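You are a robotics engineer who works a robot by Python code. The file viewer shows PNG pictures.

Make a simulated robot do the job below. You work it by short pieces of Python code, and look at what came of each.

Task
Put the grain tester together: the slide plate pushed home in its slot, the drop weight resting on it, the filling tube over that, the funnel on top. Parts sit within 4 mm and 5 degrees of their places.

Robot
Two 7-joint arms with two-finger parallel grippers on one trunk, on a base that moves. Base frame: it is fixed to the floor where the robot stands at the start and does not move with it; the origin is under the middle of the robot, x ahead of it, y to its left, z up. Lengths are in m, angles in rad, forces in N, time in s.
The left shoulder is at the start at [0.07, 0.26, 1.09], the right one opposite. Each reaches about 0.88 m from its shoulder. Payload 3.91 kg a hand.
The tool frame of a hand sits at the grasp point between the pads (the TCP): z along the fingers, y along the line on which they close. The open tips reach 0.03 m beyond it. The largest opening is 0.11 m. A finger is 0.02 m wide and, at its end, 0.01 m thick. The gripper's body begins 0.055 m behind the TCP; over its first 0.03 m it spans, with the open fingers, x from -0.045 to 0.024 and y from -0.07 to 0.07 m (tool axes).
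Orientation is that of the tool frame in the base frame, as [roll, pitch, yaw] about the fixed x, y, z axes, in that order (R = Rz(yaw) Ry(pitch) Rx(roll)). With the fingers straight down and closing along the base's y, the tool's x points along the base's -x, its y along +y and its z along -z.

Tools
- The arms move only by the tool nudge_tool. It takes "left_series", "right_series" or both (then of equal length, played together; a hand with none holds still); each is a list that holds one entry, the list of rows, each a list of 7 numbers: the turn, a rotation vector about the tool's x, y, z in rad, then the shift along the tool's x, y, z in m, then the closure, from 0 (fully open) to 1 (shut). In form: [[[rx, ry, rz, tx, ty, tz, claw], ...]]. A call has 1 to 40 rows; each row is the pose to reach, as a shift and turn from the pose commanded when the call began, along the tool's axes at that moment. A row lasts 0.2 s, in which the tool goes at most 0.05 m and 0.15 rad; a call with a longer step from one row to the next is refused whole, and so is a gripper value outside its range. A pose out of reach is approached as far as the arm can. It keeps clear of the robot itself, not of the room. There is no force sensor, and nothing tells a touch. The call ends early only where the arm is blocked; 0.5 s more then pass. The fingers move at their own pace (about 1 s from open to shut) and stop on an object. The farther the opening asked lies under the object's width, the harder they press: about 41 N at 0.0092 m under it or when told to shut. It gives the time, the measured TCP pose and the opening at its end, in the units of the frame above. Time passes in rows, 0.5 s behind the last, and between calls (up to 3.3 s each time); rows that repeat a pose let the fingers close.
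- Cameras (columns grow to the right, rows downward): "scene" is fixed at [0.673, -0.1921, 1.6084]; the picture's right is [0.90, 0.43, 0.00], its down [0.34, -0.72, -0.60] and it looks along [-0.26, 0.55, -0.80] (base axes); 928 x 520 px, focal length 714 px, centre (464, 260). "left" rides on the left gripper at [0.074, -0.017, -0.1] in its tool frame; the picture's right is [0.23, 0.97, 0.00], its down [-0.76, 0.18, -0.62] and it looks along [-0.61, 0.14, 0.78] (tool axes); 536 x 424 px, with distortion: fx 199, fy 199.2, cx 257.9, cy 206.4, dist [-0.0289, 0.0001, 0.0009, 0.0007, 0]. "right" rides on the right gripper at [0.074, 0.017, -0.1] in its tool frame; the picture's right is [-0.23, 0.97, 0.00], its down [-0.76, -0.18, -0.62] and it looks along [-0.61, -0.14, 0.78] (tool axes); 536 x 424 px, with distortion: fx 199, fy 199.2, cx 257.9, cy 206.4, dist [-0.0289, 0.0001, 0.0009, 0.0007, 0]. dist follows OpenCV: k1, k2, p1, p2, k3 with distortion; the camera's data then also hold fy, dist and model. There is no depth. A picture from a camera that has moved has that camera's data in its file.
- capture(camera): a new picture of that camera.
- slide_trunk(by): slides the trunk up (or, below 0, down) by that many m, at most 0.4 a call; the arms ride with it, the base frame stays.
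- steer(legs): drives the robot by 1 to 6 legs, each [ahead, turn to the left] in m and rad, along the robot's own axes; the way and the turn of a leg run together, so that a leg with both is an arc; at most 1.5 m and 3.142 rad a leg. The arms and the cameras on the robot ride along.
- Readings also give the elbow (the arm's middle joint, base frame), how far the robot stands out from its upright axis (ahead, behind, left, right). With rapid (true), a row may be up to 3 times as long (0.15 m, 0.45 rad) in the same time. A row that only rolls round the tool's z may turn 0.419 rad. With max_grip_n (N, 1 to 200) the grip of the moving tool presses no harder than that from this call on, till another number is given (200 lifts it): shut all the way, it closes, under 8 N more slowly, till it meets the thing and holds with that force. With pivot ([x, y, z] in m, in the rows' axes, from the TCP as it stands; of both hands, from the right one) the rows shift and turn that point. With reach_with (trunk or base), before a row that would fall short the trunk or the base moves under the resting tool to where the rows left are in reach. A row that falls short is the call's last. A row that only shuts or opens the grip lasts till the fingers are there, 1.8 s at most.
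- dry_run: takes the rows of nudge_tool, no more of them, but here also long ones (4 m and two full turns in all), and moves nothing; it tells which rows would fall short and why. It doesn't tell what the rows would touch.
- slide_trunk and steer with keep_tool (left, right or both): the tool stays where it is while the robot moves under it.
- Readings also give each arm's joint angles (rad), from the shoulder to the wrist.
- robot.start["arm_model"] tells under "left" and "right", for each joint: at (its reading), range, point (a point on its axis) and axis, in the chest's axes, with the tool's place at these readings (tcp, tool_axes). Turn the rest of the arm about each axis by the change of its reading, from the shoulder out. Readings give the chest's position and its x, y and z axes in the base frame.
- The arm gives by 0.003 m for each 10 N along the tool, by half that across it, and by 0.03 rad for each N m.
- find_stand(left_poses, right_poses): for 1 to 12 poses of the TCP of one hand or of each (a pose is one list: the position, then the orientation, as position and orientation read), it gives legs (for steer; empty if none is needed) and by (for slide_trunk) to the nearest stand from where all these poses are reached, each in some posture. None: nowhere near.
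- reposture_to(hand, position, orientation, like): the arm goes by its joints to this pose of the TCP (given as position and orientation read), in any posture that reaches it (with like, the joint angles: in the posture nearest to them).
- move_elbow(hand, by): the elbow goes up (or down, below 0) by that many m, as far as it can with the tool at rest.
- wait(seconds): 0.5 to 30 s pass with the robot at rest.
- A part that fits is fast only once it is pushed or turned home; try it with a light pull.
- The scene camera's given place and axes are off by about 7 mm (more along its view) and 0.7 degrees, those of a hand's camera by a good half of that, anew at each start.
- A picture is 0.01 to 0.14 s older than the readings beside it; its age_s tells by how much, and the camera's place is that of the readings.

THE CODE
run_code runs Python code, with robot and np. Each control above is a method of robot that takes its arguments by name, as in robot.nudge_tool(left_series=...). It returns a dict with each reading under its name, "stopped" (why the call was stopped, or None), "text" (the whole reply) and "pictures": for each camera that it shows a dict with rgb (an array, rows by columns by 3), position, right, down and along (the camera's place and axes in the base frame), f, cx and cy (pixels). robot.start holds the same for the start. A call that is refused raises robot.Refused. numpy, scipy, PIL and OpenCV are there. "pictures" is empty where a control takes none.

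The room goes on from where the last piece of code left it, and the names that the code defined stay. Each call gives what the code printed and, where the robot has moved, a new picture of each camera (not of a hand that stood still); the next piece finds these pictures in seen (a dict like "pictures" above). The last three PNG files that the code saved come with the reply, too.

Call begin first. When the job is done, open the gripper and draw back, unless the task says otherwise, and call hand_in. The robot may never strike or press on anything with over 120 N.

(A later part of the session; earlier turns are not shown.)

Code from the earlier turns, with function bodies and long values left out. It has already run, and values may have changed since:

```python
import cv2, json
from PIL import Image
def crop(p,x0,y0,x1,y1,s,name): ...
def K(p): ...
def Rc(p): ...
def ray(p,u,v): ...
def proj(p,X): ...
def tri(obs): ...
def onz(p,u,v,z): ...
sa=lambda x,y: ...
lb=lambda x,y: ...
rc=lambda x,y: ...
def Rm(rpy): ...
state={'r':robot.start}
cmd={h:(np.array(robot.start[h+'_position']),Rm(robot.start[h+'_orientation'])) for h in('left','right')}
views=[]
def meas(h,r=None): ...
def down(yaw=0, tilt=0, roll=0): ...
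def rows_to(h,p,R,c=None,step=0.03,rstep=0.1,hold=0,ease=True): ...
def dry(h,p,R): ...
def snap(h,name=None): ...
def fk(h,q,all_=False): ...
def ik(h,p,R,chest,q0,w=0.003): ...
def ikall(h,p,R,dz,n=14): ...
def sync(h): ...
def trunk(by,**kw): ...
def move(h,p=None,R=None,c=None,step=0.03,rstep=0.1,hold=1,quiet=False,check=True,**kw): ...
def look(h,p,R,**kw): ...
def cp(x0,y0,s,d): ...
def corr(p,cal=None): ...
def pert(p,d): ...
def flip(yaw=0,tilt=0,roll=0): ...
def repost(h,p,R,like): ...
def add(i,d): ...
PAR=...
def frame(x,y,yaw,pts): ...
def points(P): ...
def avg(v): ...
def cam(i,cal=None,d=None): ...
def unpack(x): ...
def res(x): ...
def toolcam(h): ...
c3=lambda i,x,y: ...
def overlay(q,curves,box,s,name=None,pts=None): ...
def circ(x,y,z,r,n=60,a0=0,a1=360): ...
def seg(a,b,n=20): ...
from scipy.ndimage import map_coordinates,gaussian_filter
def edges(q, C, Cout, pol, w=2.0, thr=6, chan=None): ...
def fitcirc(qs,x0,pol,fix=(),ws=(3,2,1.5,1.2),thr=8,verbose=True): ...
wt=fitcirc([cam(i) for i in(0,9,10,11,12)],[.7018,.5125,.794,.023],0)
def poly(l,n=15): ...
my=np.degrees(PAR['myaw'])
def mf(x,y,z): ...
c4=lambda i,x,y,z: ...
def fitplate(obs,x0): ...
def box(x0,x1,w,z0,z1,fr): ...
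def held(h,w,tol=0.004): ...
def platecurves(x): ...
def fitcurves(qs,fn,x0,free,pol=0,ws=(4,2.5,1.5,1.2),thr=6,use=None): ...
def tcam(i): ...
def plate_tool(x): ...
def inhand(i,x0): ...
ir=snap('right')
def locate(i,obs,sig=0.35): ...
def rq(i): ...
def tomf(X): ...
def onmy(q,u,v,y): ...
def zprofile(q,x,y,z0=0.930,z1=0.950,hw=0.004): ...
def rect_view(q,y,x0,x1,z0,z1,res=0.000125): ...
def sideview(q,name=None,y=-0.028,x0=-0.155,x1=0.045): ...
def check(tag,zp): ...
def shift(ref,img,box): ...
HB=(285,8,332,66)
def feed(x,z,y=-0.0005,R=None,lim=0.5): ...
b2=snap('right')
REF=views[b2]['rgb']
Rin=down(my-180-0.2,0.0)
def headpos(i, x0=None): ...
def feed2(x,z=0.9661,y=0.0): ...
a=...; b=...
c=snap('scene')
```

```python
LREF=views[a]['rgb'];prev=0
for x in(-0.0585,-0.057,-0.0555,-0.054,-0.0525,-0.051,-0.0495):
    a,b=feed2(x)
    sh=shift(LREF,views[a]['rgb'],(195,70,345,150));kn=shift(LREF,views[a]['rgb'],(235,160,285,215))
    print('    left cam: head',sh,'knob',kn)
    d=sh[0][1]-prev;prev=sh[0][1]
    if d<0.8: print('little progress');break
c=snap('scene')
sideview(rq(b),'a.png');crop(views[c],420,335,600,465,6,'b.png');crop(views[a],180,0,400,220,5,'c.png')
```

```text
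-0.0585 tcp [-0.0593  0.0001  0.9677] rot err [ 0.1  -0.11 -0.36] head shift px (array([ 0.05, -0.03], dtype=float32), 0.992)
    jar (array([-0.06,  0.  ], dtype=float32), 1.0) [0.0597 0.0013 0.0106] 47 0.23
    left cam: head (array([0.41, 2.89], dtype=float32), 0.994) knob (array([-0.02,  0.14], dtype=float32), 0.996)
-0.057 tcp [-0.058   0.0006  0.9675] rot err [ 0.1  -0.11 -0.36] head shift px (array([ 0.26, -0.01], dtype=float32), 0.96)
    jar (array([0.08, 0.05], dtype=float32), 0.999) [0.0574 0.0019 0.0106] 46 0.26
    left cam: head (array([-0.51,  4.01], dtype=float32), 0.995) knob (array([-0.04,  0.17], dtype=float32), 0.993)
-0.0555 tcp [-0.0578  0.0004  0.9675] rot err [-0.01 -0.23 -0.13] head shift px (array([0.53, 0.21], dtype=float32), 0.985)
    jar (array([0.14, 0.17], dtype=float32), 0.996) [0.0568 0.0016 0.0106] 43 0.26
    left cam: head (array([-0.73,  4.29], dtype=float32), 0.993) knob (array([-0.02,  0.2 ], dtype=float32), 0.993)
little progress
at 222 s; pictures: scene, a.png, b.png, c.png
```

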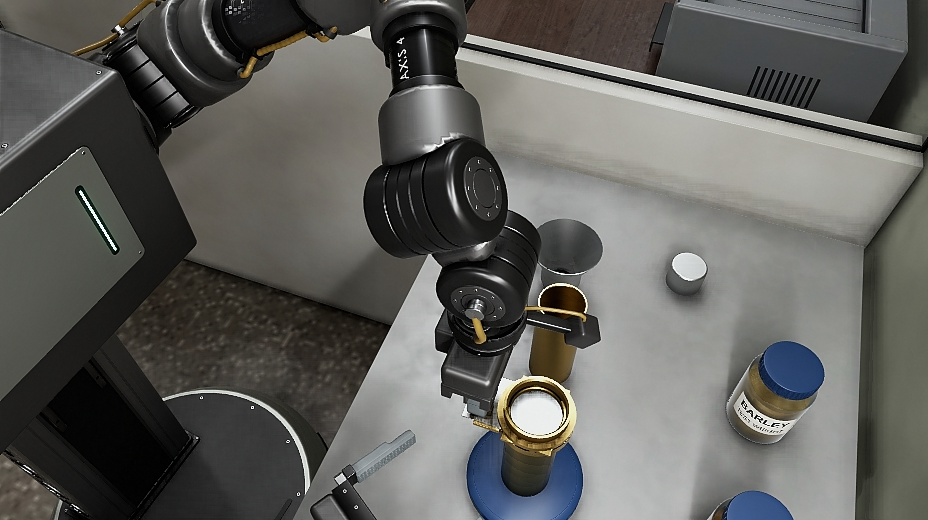

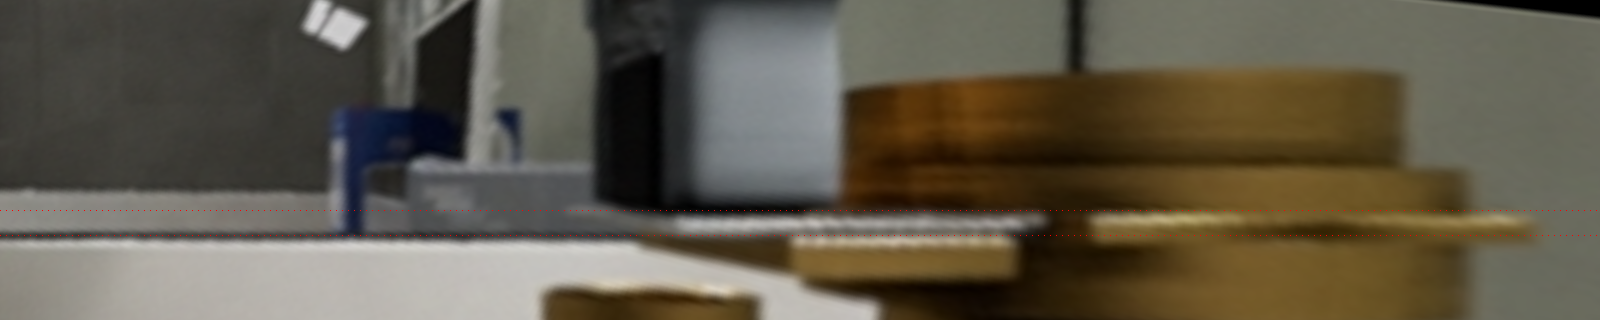

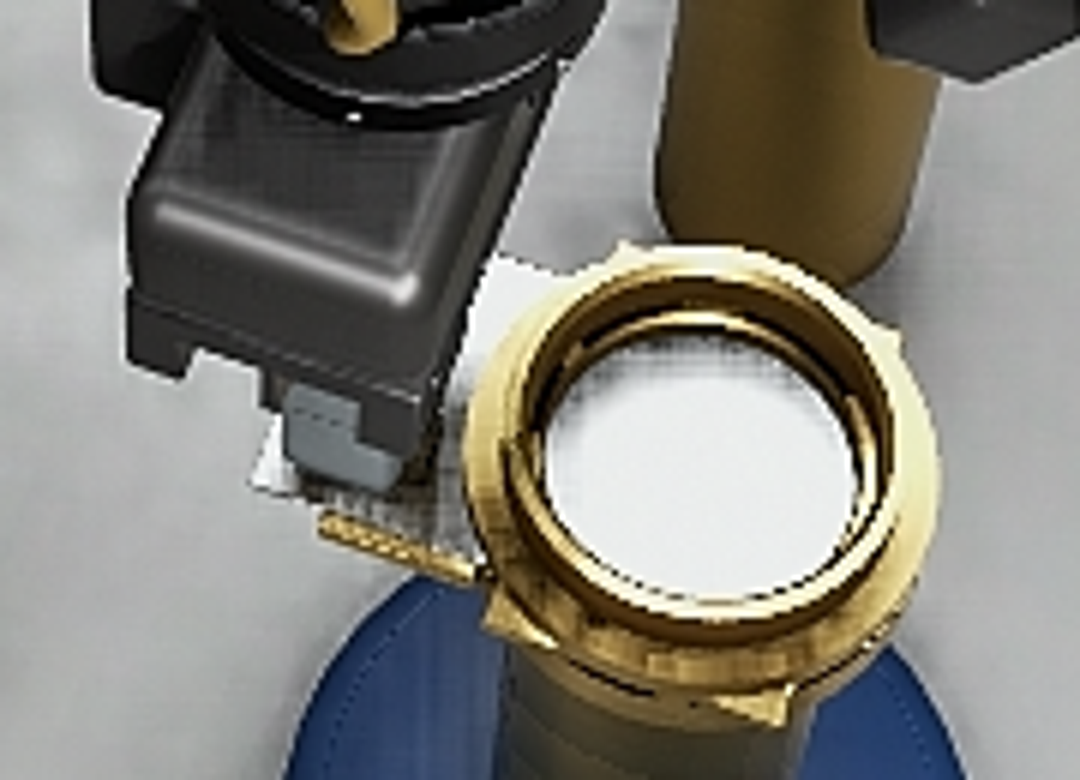

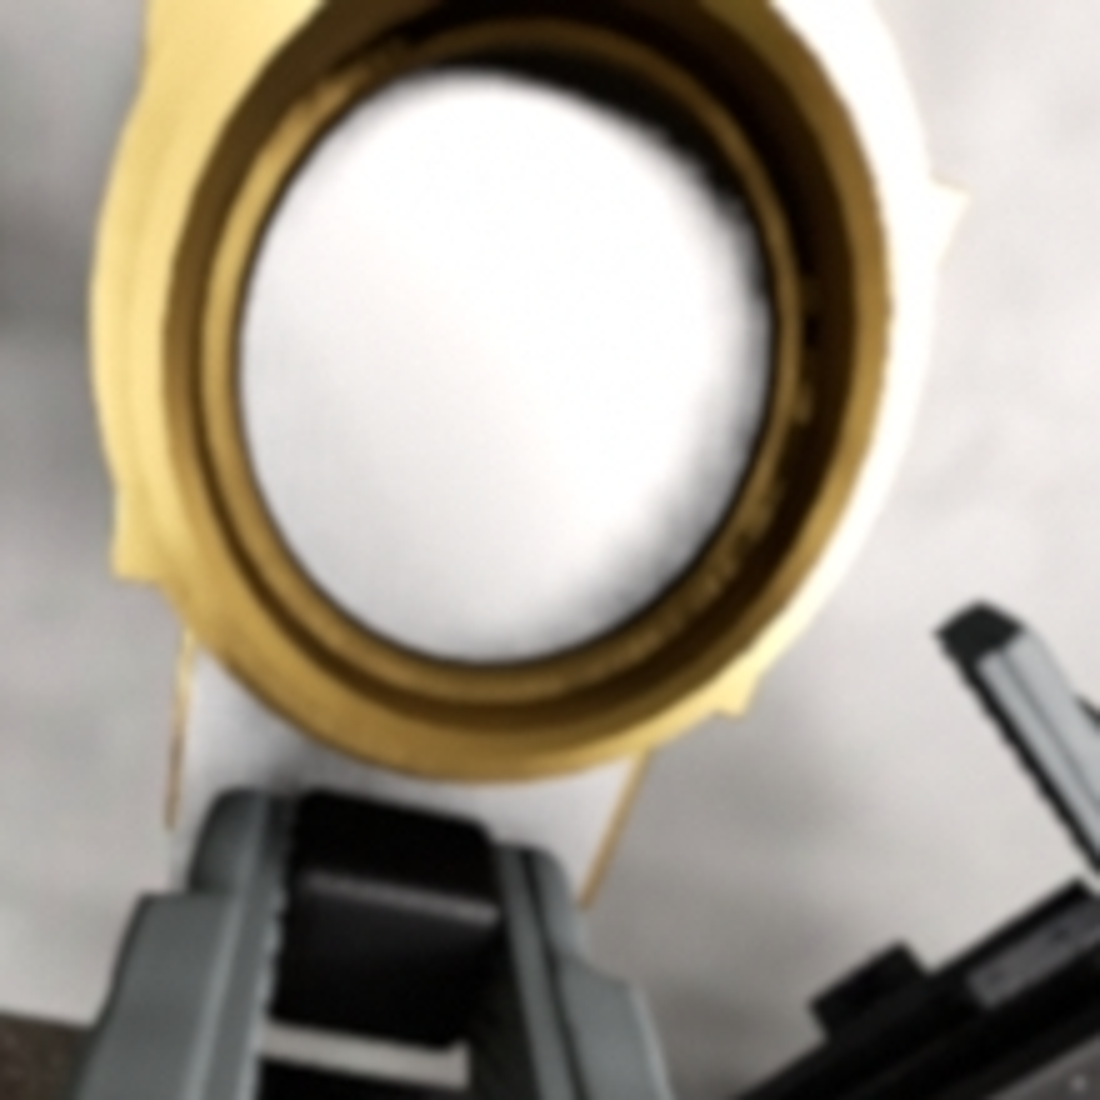

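```python
z=PAR['zs']+PAR['hs']
print('stop corners',tomf(onz(cam(22),120+465/4-.5,340/4-.5,z)),tomf(onz(cam(22),120+668/4-.5,388/4-.5,z)),tomf(onz(cam(16),40+680/3-.5,115/3-.5,z)))
for x in(-0.0545,-0.0535):
    move('left',mf(x,0,0.9661),step=0.001,hold=3,quiet=True)
    a,b,c=snap('left'),snap('right'),snap('scene')
    print(x,tomf(meas('left')[0]),'left cam head',shift(LREF,views[a]['rgb'],(195,70,345,150)),'knob',shift(LREF,views[a]['rgb'],(235,160,285,215)),'scene base',shift(views[0]['rgb'],views[c]['rgb'],(462,455,590,519)),'right head/jar',shift(REF,views[b]['rgb'],HB),shift(REF,views[b]['rgb'],(380,45,460,155)))
move('left',mf(-0.0565,0,0.9666),step=0.001,hold=3)
a=snap('left');print(shift(LREF,views[a]['rgb'],(195,70,345,150)))
```

```text
stop corners [[0.0353 0.0192 0.9387]] [[ 0.0357 -0.0189  0.9387]] [[ 0.0359 -0.0206  0.9387]]
-0.0545 [[-0.0577  0.0003  0.9678]] left cam head (array([-0.83,  4.37], dtype=float32), 0.992) knob (array([-0.03,  0.15], dtype=float32), 0.997) scene base (array([-0.05, -0.  ], dtype=float32), 0.994) right head/jar (array([0.66, 0.46], dtype=float32), 0.938) (array([0.14, 0.32], dtype=float32), 0.989)
-0.0535 [[-0.0585  0.001   0.9678]] left cam head (array([-1.02,  4.46], dtype=float32), 0.989) knob (array([-0.01,  0.16], dtype=float32), 0.995) scene base (array([-0.01,  0.  ], dtype=float32), 0.993) right head/jar (array([1.43, 0.49], dtype=float32), 0.864) (array([0.29, 0.5 ], dtype=float32), 0.974)
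left at [0.5476 0.1298 0.9676] err mm [-2.6  1.   1. ] rot err deg [-0.03 -0.   -0.3 ] open 0.025 q [2.192, 0.195, -2.157, 1.625, -1.089, 0.583, -0.084]
(array([-1.11,  4.19], dtype=float32), 0.994)
at 227 s; pictures: scene, right
```

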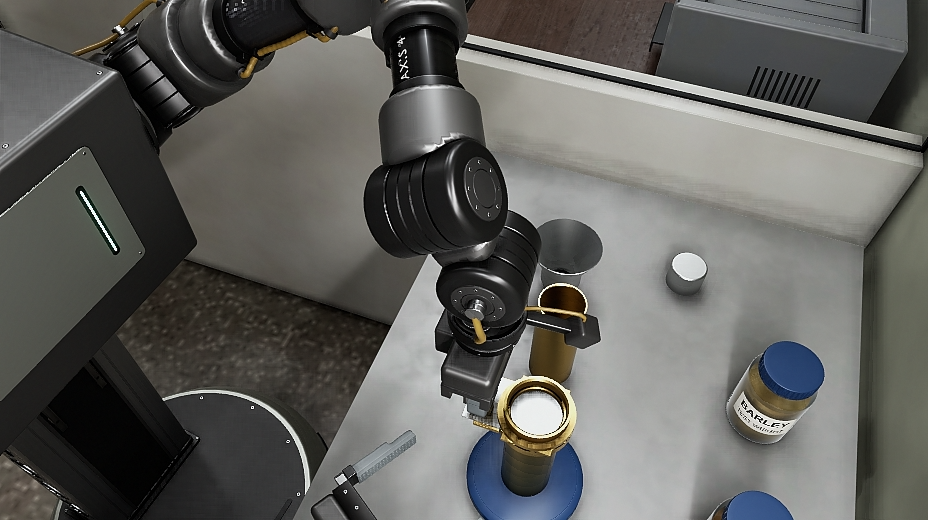

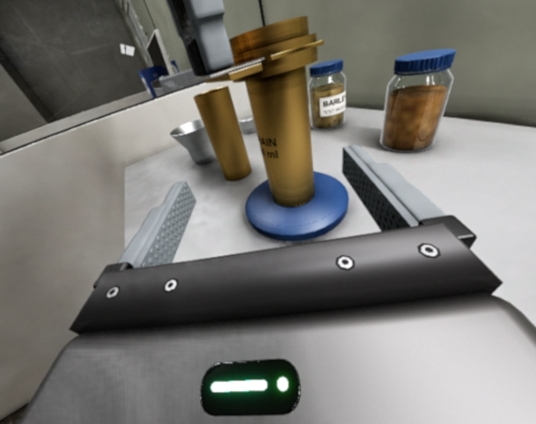

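```python
move('left',mf(-0.0572,0,0.9672),step=0.001,hold=1)
move('left',c=0.55,hold=5)
a=snap('left')
move('left',mf(-0.058,0,1.04),step=0.008)
a2=look('left',mf(-0.03,0,1.04),None)
q0=np.array(state['r']['left_joint angles'])
for t in(0,8,12,16,20):
    q,e,m=ik('left',np.array([.6995,.511,.811]),flip(15,t),np.array([0,0,1.088]),np.array([1.9,.74,-2.15,1.1,-1.09,.25,-1.0]));print(t,np.round(q,2),round(e,3),round(m,2))
pw=fitcurves([cam(a2)],platecurves,list(mf(-0.071,0,0)[:2])+[PAR['myaw'],.9377],[0,1,2],ws=(2,1.5,1.2),use=[0,4,5]);print(tomf([pw[0],pw[1],0]),np.degrees(pw[2]-PAR['myaw']))
overlay(cam(a2),[c for c,_ in platecurves(pw)],(160,20,360,220),5,'a.png');
```

```text
left at [0.5476 0.1298 0.9676] err mm [-1.9  1.1  0.4] rot err deg [-0.03 -0.   -0.3 ] open 0.025 q [2.192, 0.195, -2.157, 1.625, -1.089, 0.583, -0.084]
left at [0.5478 0.1298 0.9674] err mm [-1.7  1.1  0.2] rot err deg [-0.03 -0.   -0.3 ] open 0.0489 q [2.192, 0.195, -2.157, 1.625, -1.089, 0.583, -0.084]
left at [0.5481 0.128  1.0386] err mm [-0.6 -0.6 -1.4] rot err deg [-0.15 -0.01 -0.3 ] open 0.0489 q [2.313, 0.168, -2.149, 1.534, -1.175, 0.744, -0.176]
left at [0.5769 0.1307 1.0414] err mm [ 0.3 -0.8  1.4] rot err deg [-0.15 -0.01 -0.3 ] open 0.0489 q [2.29, 0.115, -2.215, 1.388, -1.18, 0.796, -0.281]
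view 100
0 [ 1.63  0.39 -2.57  0.39 -1.05  0.88 -1.06] 0.269 0.0
8 [ 1.62  0.4  -2.53  0.37 -0.99  0.81 -1.03] 0.006 0.04
12 [ 1.65  0.5  -2.2   0.52 -1.09  0.47 -1.13] 0.0 0.36
16 [ 1.67  0.61 -2.09  0.73 -1.05  0.27 -1.07] 0.0 0.42
20 [ 1.67  0.69 -2.02  0.88 -1.    0.13 -1.03] 0.0 0.46
[0.5356 0.1268 0.1259 0.9377] 78 0.35
[[-0.0713 -0.0005  0.    ]] 1.2688260571610295
at 234 s; pictures: scene, left, a.png
```

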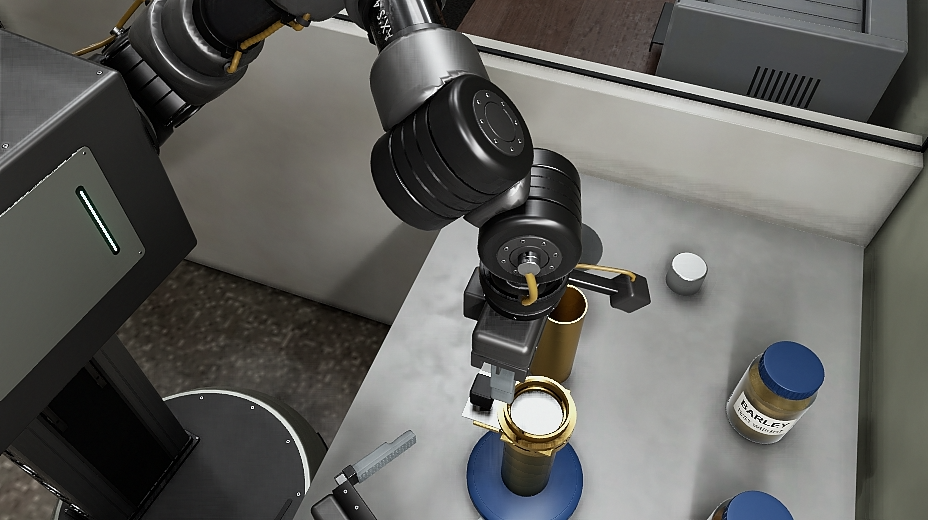

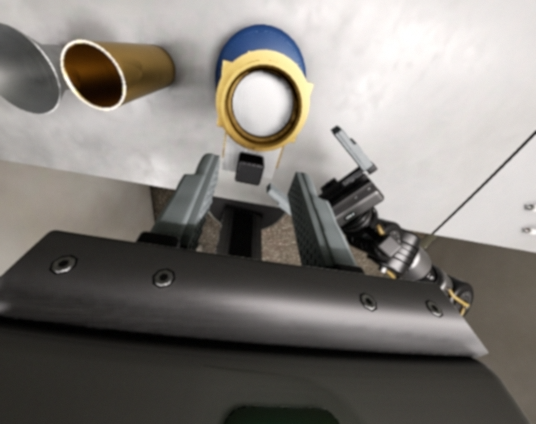

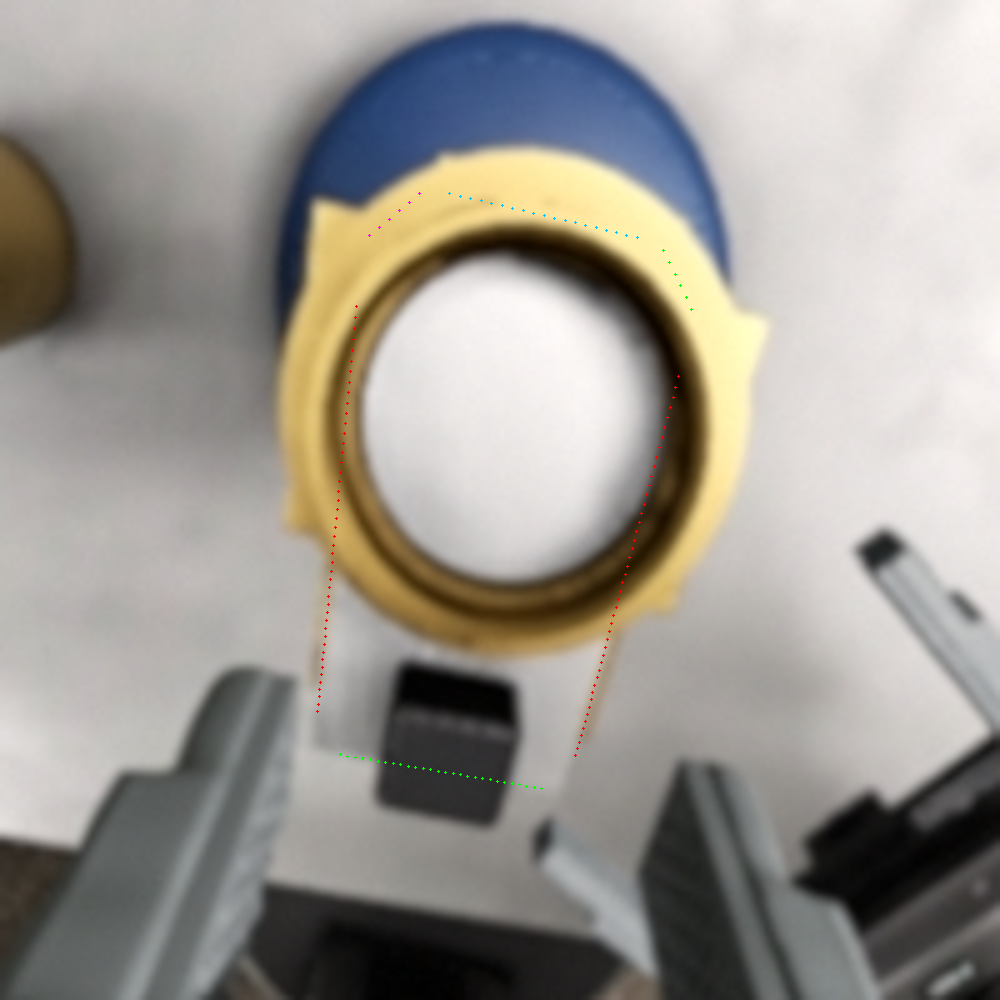

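```python
isn=snap('scene')
print('bore');bo=fitcirc([(cam(a2),60,300),(cam(a),60,300)],[PAR['mx'],PAR['my'],.9445,.026],-1,fix=(2,));print(tomf(bo[:3]))
TW=12;Rw=flip(15,TW)
def wtcp(c,top,R): return np.array([c[0],c[1],top-0.0075])-0.021*R[:,2]
move('left',[0.62,0.33,1.03],flip(10,6),c=0.2)
move('left',[0.675,0.50,0.93],Rw)
i=look('left',wtcp(wt,0.7996,Rw)+[0,0,0.04],Rw,step=0.012)
w2=fitcirc([cam(i)],wt,0,fix=(2,))
w3=fitcirc([cam(j) for j in(0,9,10,11,12,i)],wt,0)
overlay(cam(i),[circ(*w2),circ(w2[0],w2[1],.7612,w2[3])],(160,60,360,260),5,'a.png');
```

```text
bore
[0.6057 0.1349 0.9445 0.0256] [(88, 0.6), (90, 0.1)]
[[-0.0007  0.0003  0.9445]]
left at [0.6209 0.3294 1.0292] err mm [ 0.9 -0.6 -0.8] rot err deg [-0.02  0.33 -0.2 ] open 0.088 q [2.276, 0.422, -2.363, 1.319, -1.227, 0.642, -0.614]
left at [0.676  0.4998 0.9304] err mm [ 1.  -0.2  0.4] rot err deg [ 0.04 -0.02  0.02] open 0.088 q [1.965, 0.593, -2.3, 0.867, -1.194, 0.463, -1.004]
left at [0.6954 0.5096 0.8526] err mm [ 0.1 -0.3 -0. ] rot err deg [ 0.09 -0.01  0.03] open 0.088 q [1.763, 0.536, -2.276, 0.656, -1.096, 0.483, -1.061]
view 102
[0.6983 0.5116 0.7996 0.0245] [(75, 0.34)]
[0.6995 0.5111 0.7996 0.0253] [(81, 0.29), (86, 0.32), (81, 0.33), (86, 0.29), (81, 0.48), (62, 0.55)]
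at 242 s; pictures: scene, left, a.png
```

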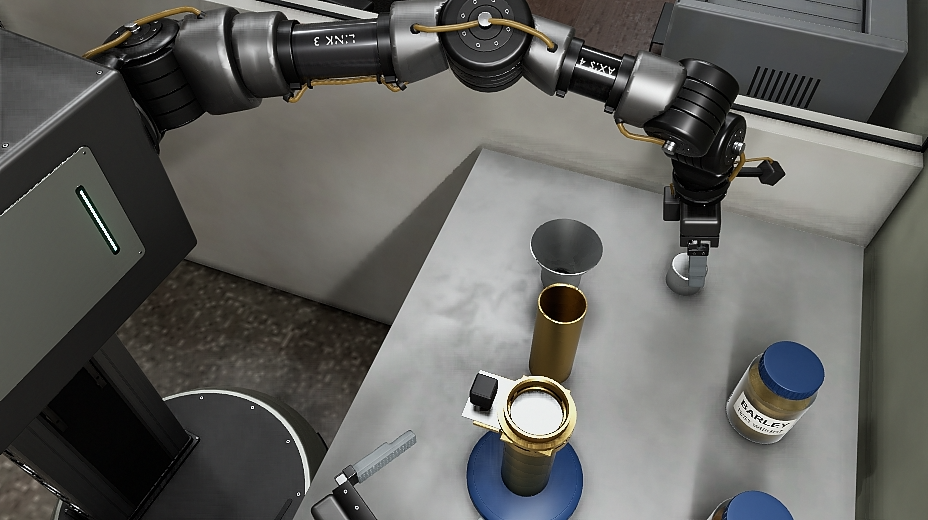

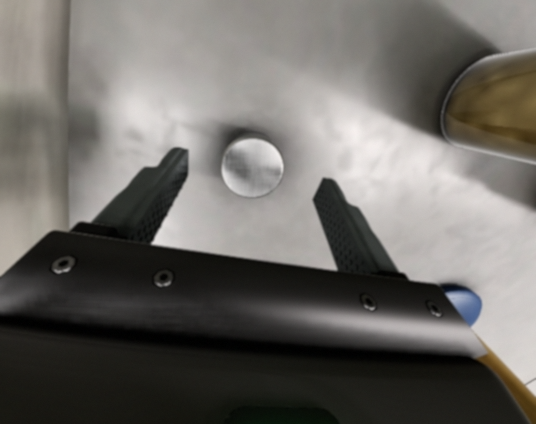

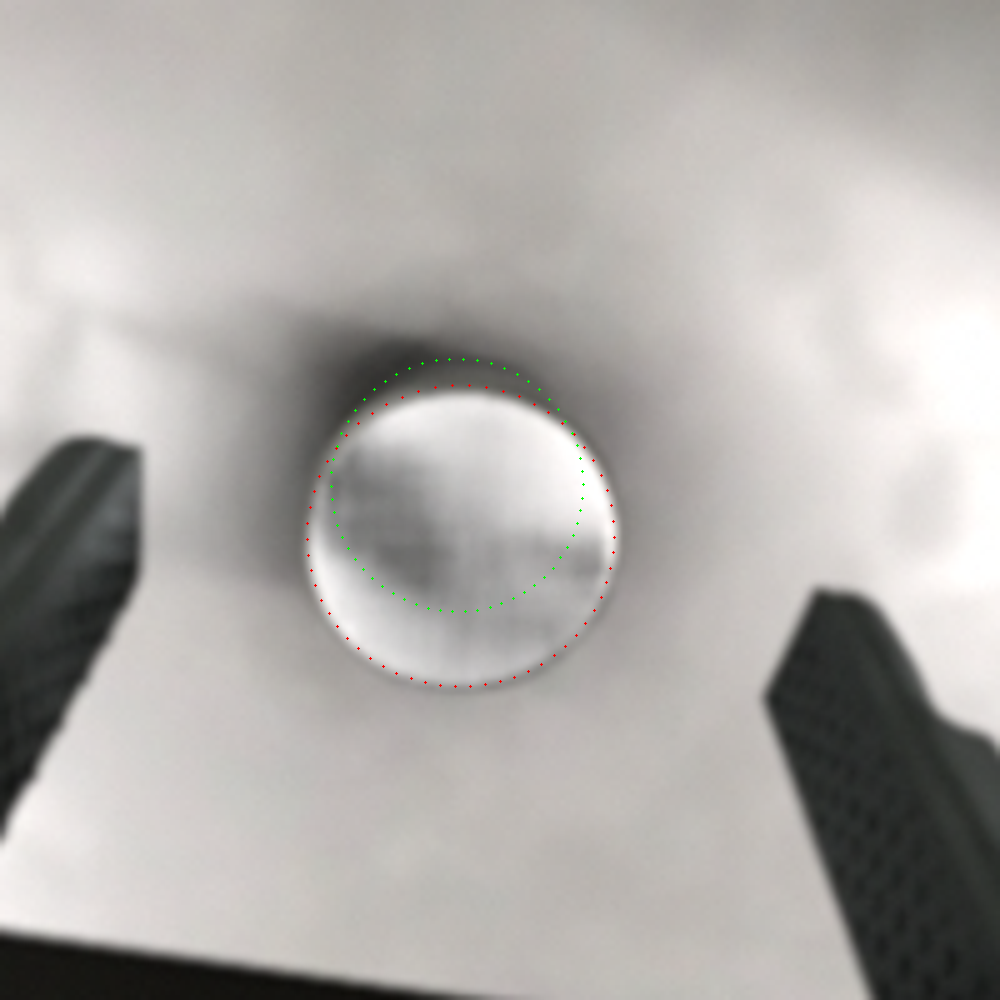

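```python
pg=wtcp([0.699,0.5113],0.7996,Rw)-[0,0,0.0008]
move('left',pg,step=0.007,hold=2);i0=snap('left')
move('left',c=1.0,hold=8);i1=snap('left');wopen=state['r']['left_opening'];gz=meas('left')[0][2]
move('left',pg+[0,0,0.012],step=0.002,hold=8);i2=snap('left');held('left',wopen,.002)
Image.fromarray(np.hstack([overlay(views[i],[],(180,110,330,260),4) for i in(i0,i1,i2)])).save('a.png')
print(shift(views[i1]['rgb'],views[i2]['rgb'],(215,150,295,235)))
```

```text
left at [0.6963 0.5102 0.8118] err mm [ 1.5  0.  -0. ] rot err deg [ 0.09 -0.01  0.03] open 0.088 q [1.684, 0.538, -2.255, 0.642, -1.035, 0.456, -1.044]
left at [0.6958 0.5103 0.8119] err mm [1.  0.1 0.1] rot err deg [0.06 0.1  0.03] open 0.05 q [1.686, 0.539, -2.255, 0.646, -1.037, 0.454, -1.044]
left at [0.6964 0.51   0.8255] err mm [ 1.6 -0.2  1.7] rot err deg [ 0.06  0.1  -0.08] open 0.05 q [1.71, 0.538, -2.26, 0.648, -1.058, 0.464, -1.051]
(array([-0.04, -0.08], dtype=float32), 0.997)
at 251 s; pictures: scene, left, a.png
```

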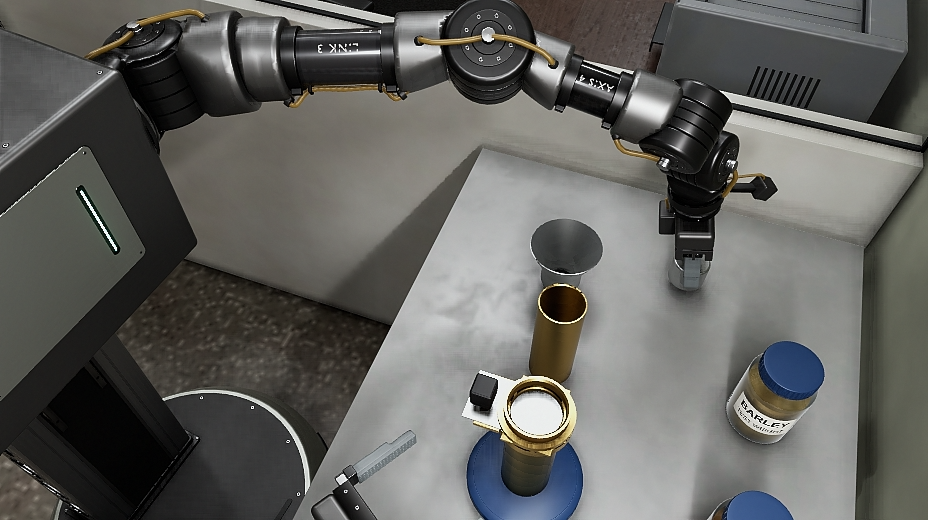

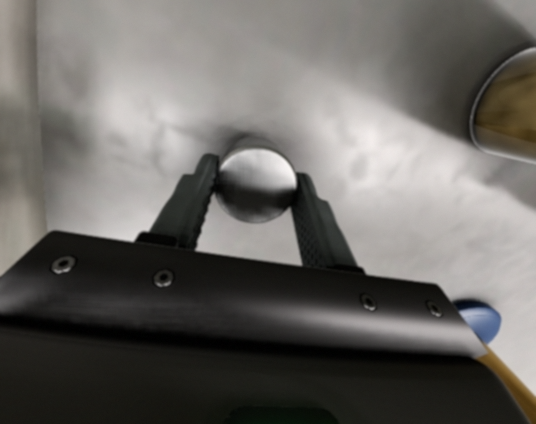

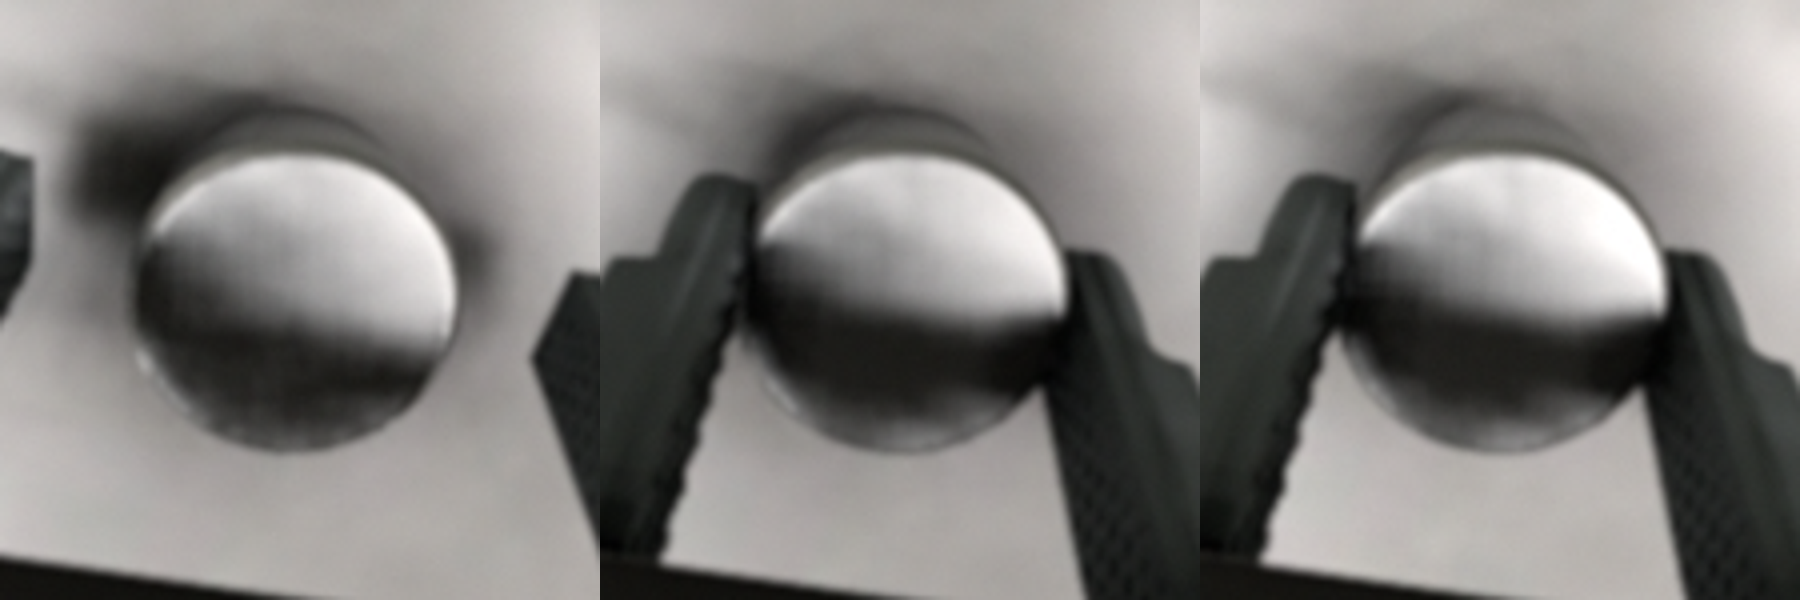

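```python
sync('right');move('right',[0.55,0.02,0.905],flip(75,100),step=0.015)
WREF=views[i2]['rgb']
def stage(p,R=None,step=0.01,box=(215,150,295,235)):
    move('left',p,R,step=step,rstep=0.05,hold=1,quiet=True);held('left',wopen,.002)
    i=snap('left')
    try: print(np.round(p,3),shift(WREF,views[i]['rgb'],box))
    except Exception as e: print('no match')
    return i
stage([0.69,0.50,0.86],step=0.006)
stage([0.675,0.45,0.94])
stage([0.66,0.38,1.03])
Rp=flip(my,TW)
pw_=wtcp([PAR['mx'],PAR['my']],0.9759,Rp)
stage([0.62,0.2,1.04],Rp)
stage(pw_+[0,0,0.045])
a=look('left',pw_+[0,0,0.024],None,step=0.004);b=snap('right');c=snap('scene')
crop(views[a],170,90,350,270,5,'a.png');crop(views[b],190,0,390,150,6,'b.png');crop(views[c],455,330,600,465,6,'c.png')
```

```text
right at [0.5511 0.0195 0.9069] err mm [ 1.1 -0.5  1.9] rot err deg [ 0.12 -0.07  0.66] open 0.1101 q [0.937, 0.543, -1.349, 1.733, 0.094, 0.262, -2.094]
[0.69 0.5  0.86] (array([0.17, 0.15], dtype=float32), 0.992)
[0.675 0.45  0.94 ] (array([-0.24,  0.44], dtype=float32), 0.844)
[0.66 0.38 1.03] (array([-0.59,  0.74], dtype=float32), 0.785)
[0.62 0.2  1.04] (array([-0.69,  1.05], dtype=float32), 0.702)
[0.602 0.134 1.034] (array([-1.26,  3.69], dtype=float32), 0.805)
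left at [0.602  0.1342 1.013 ] err mm [-0.1 -0.   0.1] rot err deg [-0.04  0.02  0.01] open 0.05 q [2.185, 0.202, -2.04, 1.494, -1.241, 0.419, -0.206]
view 111
at 274 s; pictures: scene, right, left, a.png, b.png, c.png
```

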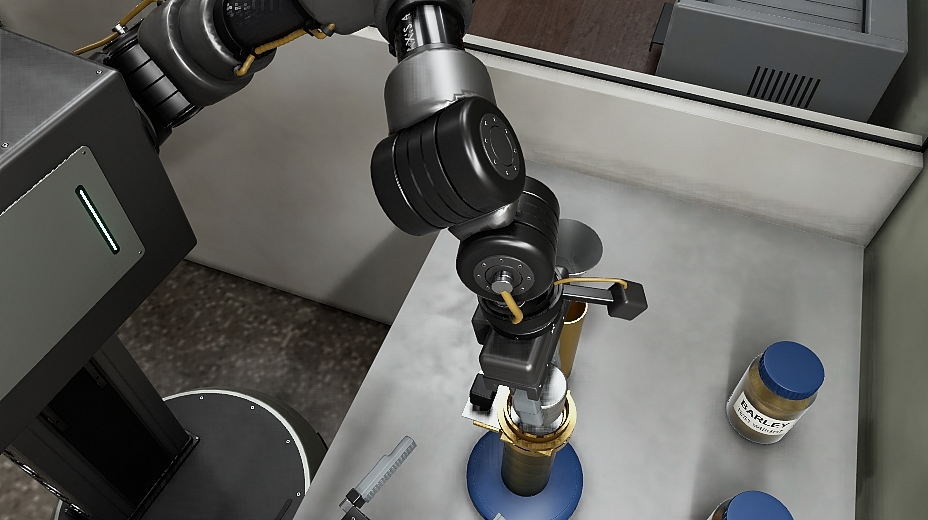

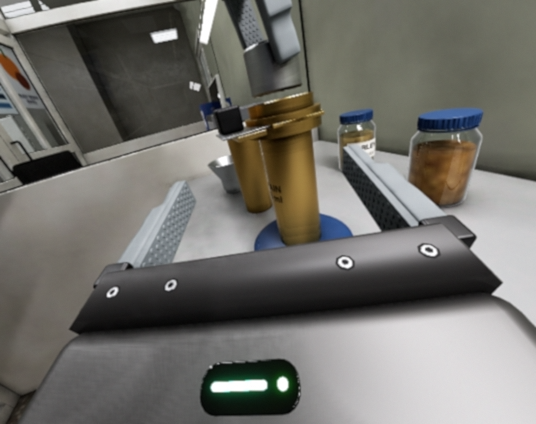

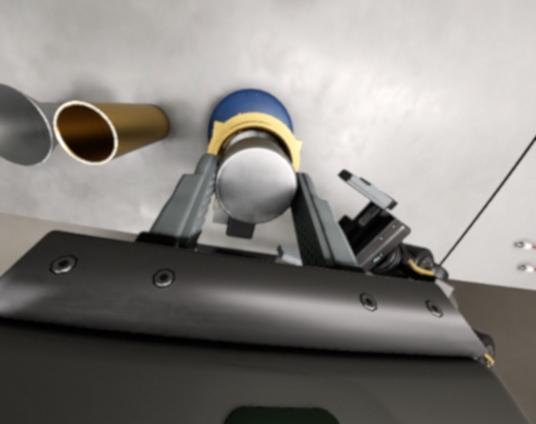

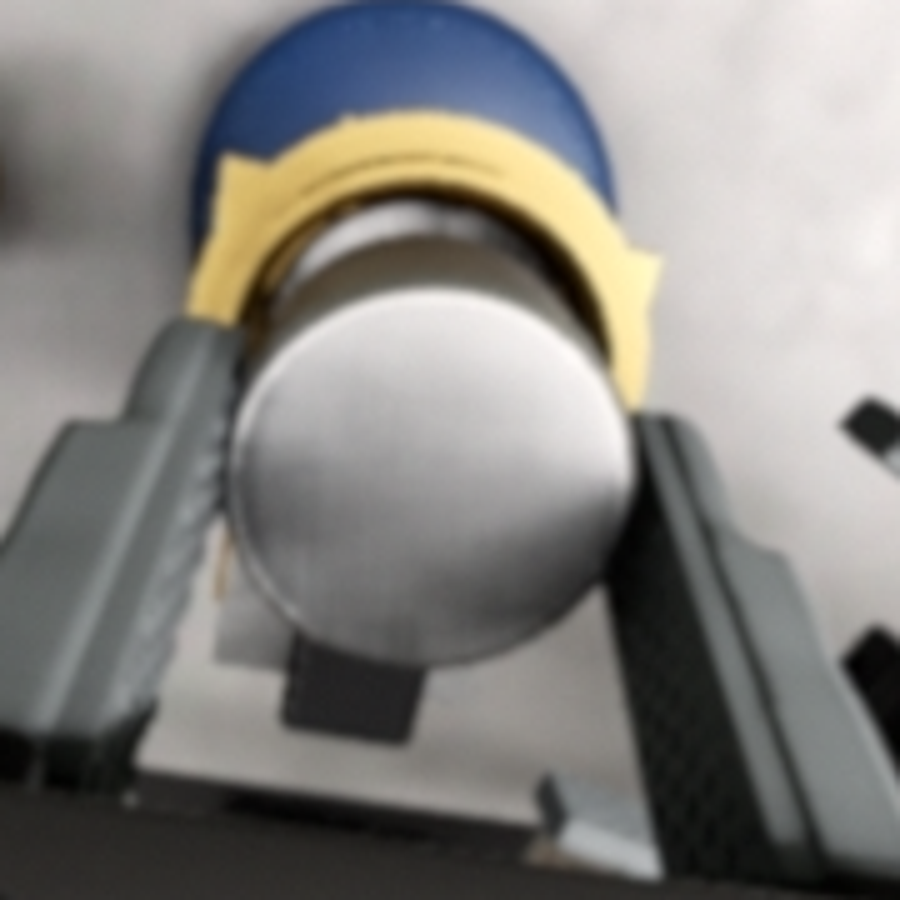

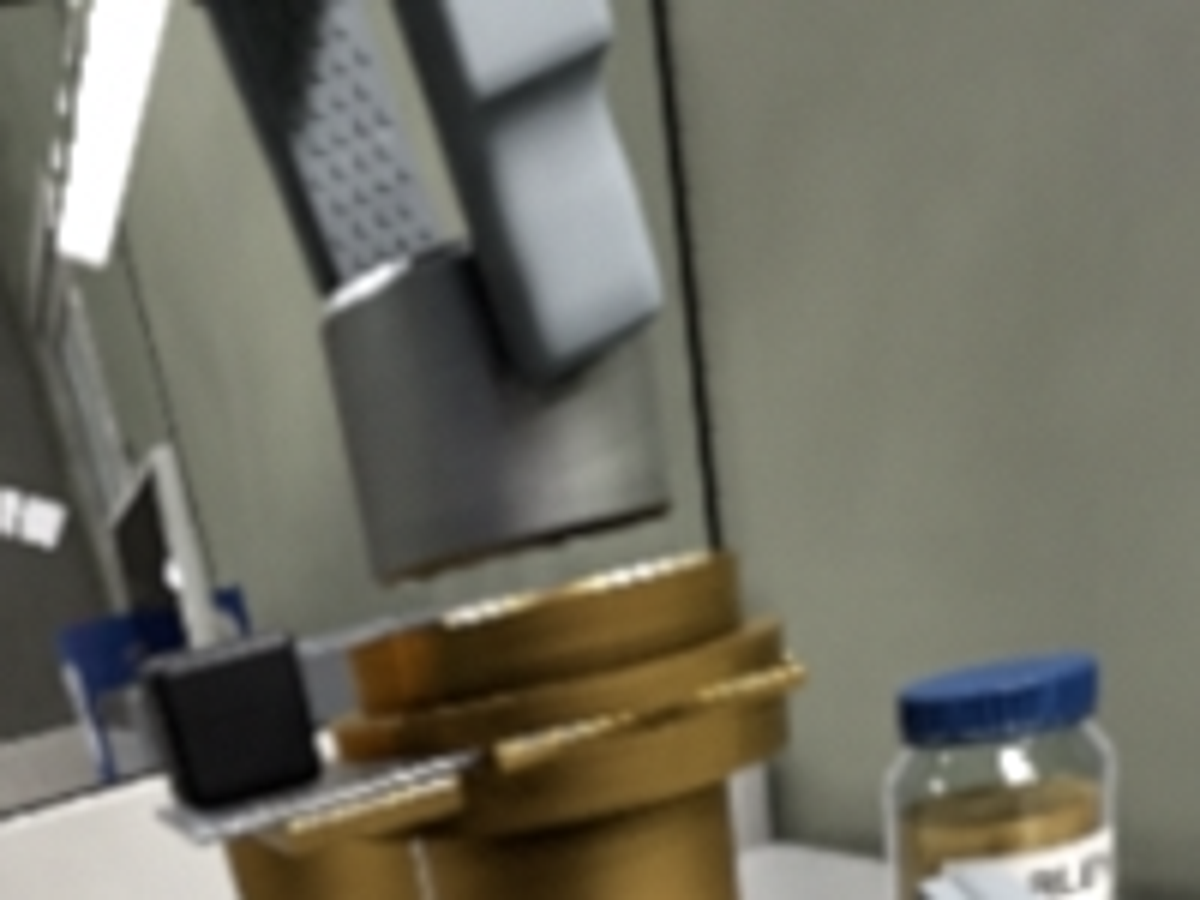

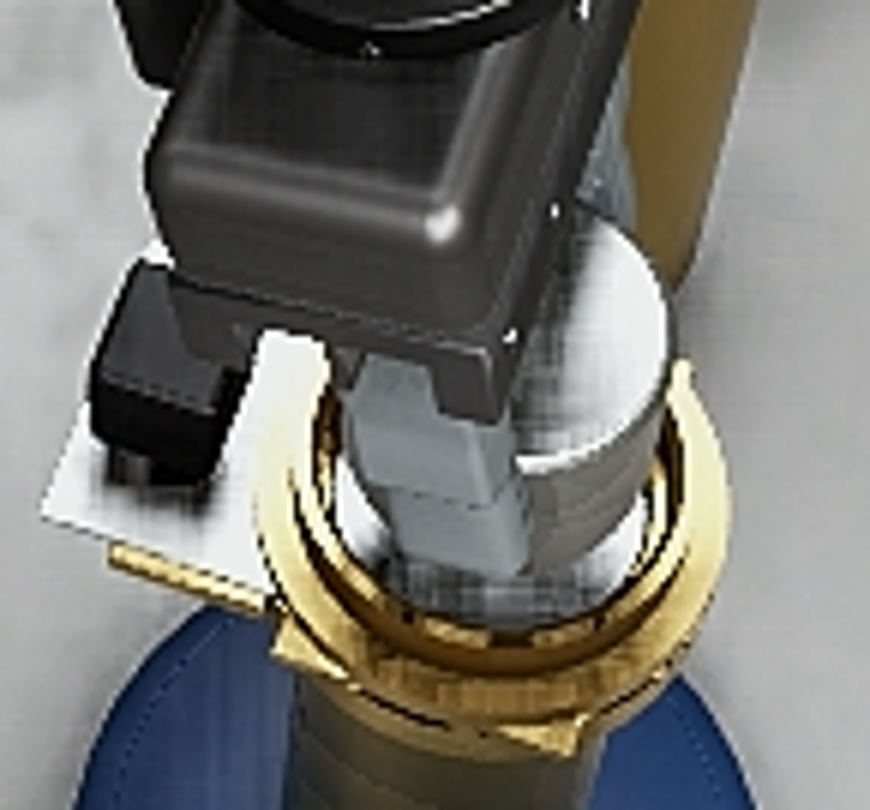

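```python
MC=np.array([PAR['mx'],PAR['my']])
def billboard(q,z0,z1,hw=0.06,res=0.000125,c=None):
    c=MC if c is None else c
    d=c-q['position'][:2];d/=np.linalg.norm(d);e=np.array([d[1],-d[0]])
    ss=np.arange(-hw,hw,res);zs=np.arange(z1,z0,-res);SS,ZZ=np.meshgrid(ss,zs)
    X=np.c_[c[0]+SS.ravel()*e[0],c[1]+SS.ravel()*e[1],ZZ.ravel()]
    uv=proj(q,X).reshape(*SS.shape,2).astype(np.float32)
    return cv2.remap(q['rgb'],uv[...,0],uv[...,1],cv2.INTER_CUBIC),ss,zs,e
def sil(bb,z0,z1,r,w=0.004):
    im,ss,zs,e=bb;pr=im[(zs>z0)&(zs<z1)].astype(float).mean(0)
    g=np.linalg.norm(np.gradient(gaussian_filter(pr,(2,0)),axis=0),axis=1);o=[]
    for sg in(-1,1):
        m=np.abs(ss-sg*r)<w;o.append(ss[m][g[m].argmax()])
    return 'ctr %.2f r %.2f (%.1f %.1f)'%((o[0]+o[1])*500,(o[1]-o[0])*500,o[0]*1e3,o[1]*1e3)
bb=billboard(cam(b),0.92,1.02);Image.fromarray(bb[0]).save('a.png');print('lateral dir',bb[3])
print('socket',sil(bb,.948,.954,.0335));print('body',sil(bb,.92,.924,.029));print('weight low',sil(bb,.965,.972,.025),'mid',sil(bb,.974,.982,.025))
# left camera
q=cam(a)
so=fitcirc([(q,-75,85)],[*MC,.9566,.030],1,fix=(2,3));print('socket (left cam)',tomf(so[:3]))
wtop=fitcirc([q],[*MC,1.0,.025],0,fix=(2,),ws=(2,1.5,1.2));print('weight top',tomf(wtop[:3]))
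wb=fitcirc([(q,-50,60)],[*MC,.962,.025],1,fix=(2,3),ws=(2,1.5,1.2));print('weight bottom',tomf(wb[:3]))
pt=points(PAR)
for n,(x,y) in dict(N=(224,152),M=(663,260)).items(): print(n,tomf(onz(q,170+x/5-.5,90+y/5-.5,pt[n][2]))-tomf(pt[n]))
overlay(q,[circ(*so),circ(*wtop),circ(*wb)],(190,100,320,240),7,'b.png');
```

```text
lateral dir [ 0.9549 -0.2969]
socket ctr -0.19 r 33.81 (-34.0 33.6)
body ctr 0.06 r 28.69 (-28.6 28.8)
weight low ctr 0.88 r 28.00 (-27.1 28.9) mid ctr 0.88 r 28.00 (-27.1 28.9)
[0.6071 0.1349 0.9566 0.03  ] [(83, 0.21)]
socket (left cam) [[0.0007 0.0002 0.9566]]
[0.6052 0.134  1.     0.0247] [(42, 0.3)]
weight top [[-0.0013 -0.0005  1.    ]]
[0.6051 0.1346 0.962  0.025 ] [(49, 0.08)]
weight bottom [[-0.0014  0.0001  0.962 ]]
N [[0.0006 0.     0.    ]]
M [[-0.0008 -0.0002  0.    ]]
at 274 s; pictures: a.png, b.png
```

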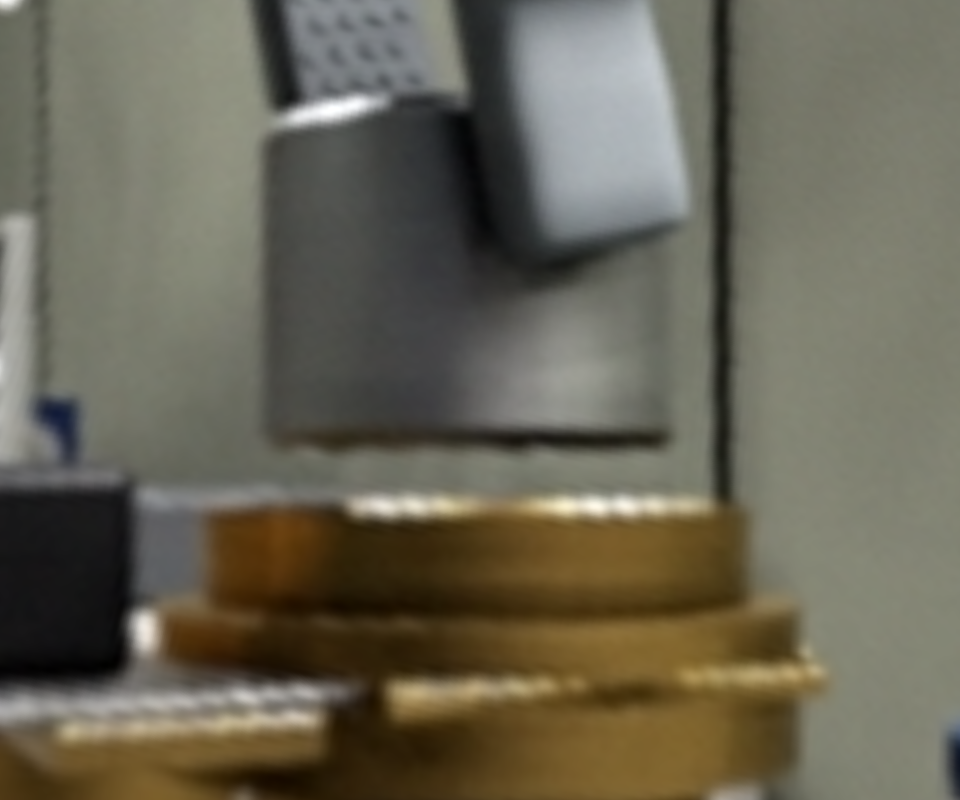

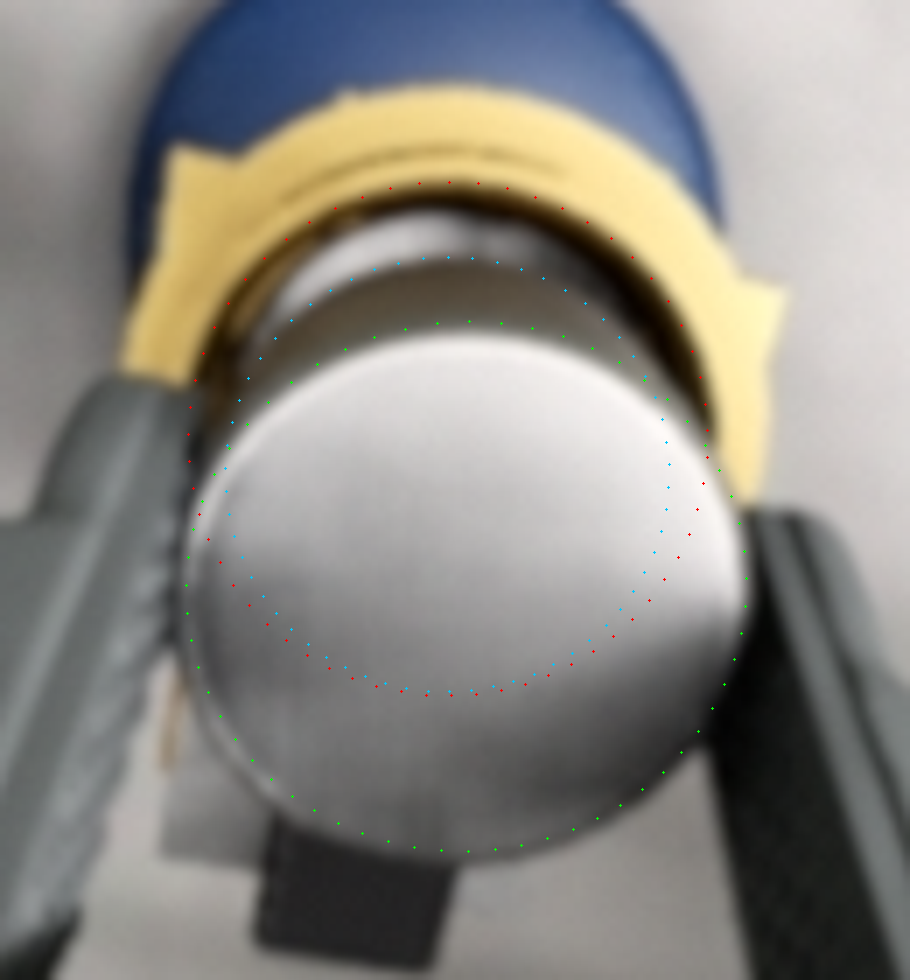

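```python
p1=cmd['left'][0]+frame(0,0,PAR['myaw'],[0.0016,0.0001,0])[0]
move('left',p1,step=0.001,hold=1)
a=look('left',p1-[0,0,0.016],None,step=0.002);b=snap('right')
def wcheck(a,b,zb):
    bb=billboard(cam(b),0.92,1.02);Image.fromarray(bb[0]).save('a.png')
    print('socket',sil(bb,.948,.954,.0335));print('body',sil(bb,.92,.924,.029));print('weight',sil(bb,.9585,.964,.025,.0022))
    q=cam(a)
    so=fitcirc([(q,-60,70)],[*MC,.9566,.030],1,fix=(2,3),ws=(1.5,1.2));print('socket (left cam)',tomf(so[:3]))
    wtop=fitcirc([q],[*MC,zb+.0365,.025],0,fix=(2,),ws=(2,1.5,1.2));print('weight top',tomf(wtop[:3]))
    overlay(q,[circ(*so),circ(*wtop)],(190,100,320,240),7,'b.png')
wcheck(a,b,0.949)
```

```text
left at [0.6035 0.1339 1.0155] err mm [-0.2 -0.6  2.6] rot err deg [-0.04  0.02  0.01] open 0.05 q [2.183, 0.199, -2.042, 1.482, -1.243, 0.422, -0.213]
left at [0.6043 0.1328 0.9983] err mm [ 0.6 -1.7  1.4] rot err deg [-0.04  0.02  0.01] open 0.05 q [2.155, 0.204, -2.042, 1.501, -1.229, 0.389, -0.195]
view 114
socket ctr -0.12 r 33.75 (-33.9 33.6)
body ctr 0.00 r 28.75 (-28.7 28.8)
weight ctr 0.38 r 25.75 (-25.4 26.1)
[0.6064 0.1347 0.9566 0.03  ] []
socket (left cam) [[0.     0.     0.9566]]
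[0.6067 0.1333 0.9855 0.025 ] [(79, 0.14)]
weight top [[ 0.0001 -0.0014  0.9855]]
at 278 s; pictures: scene, left, a.png, b.png
```

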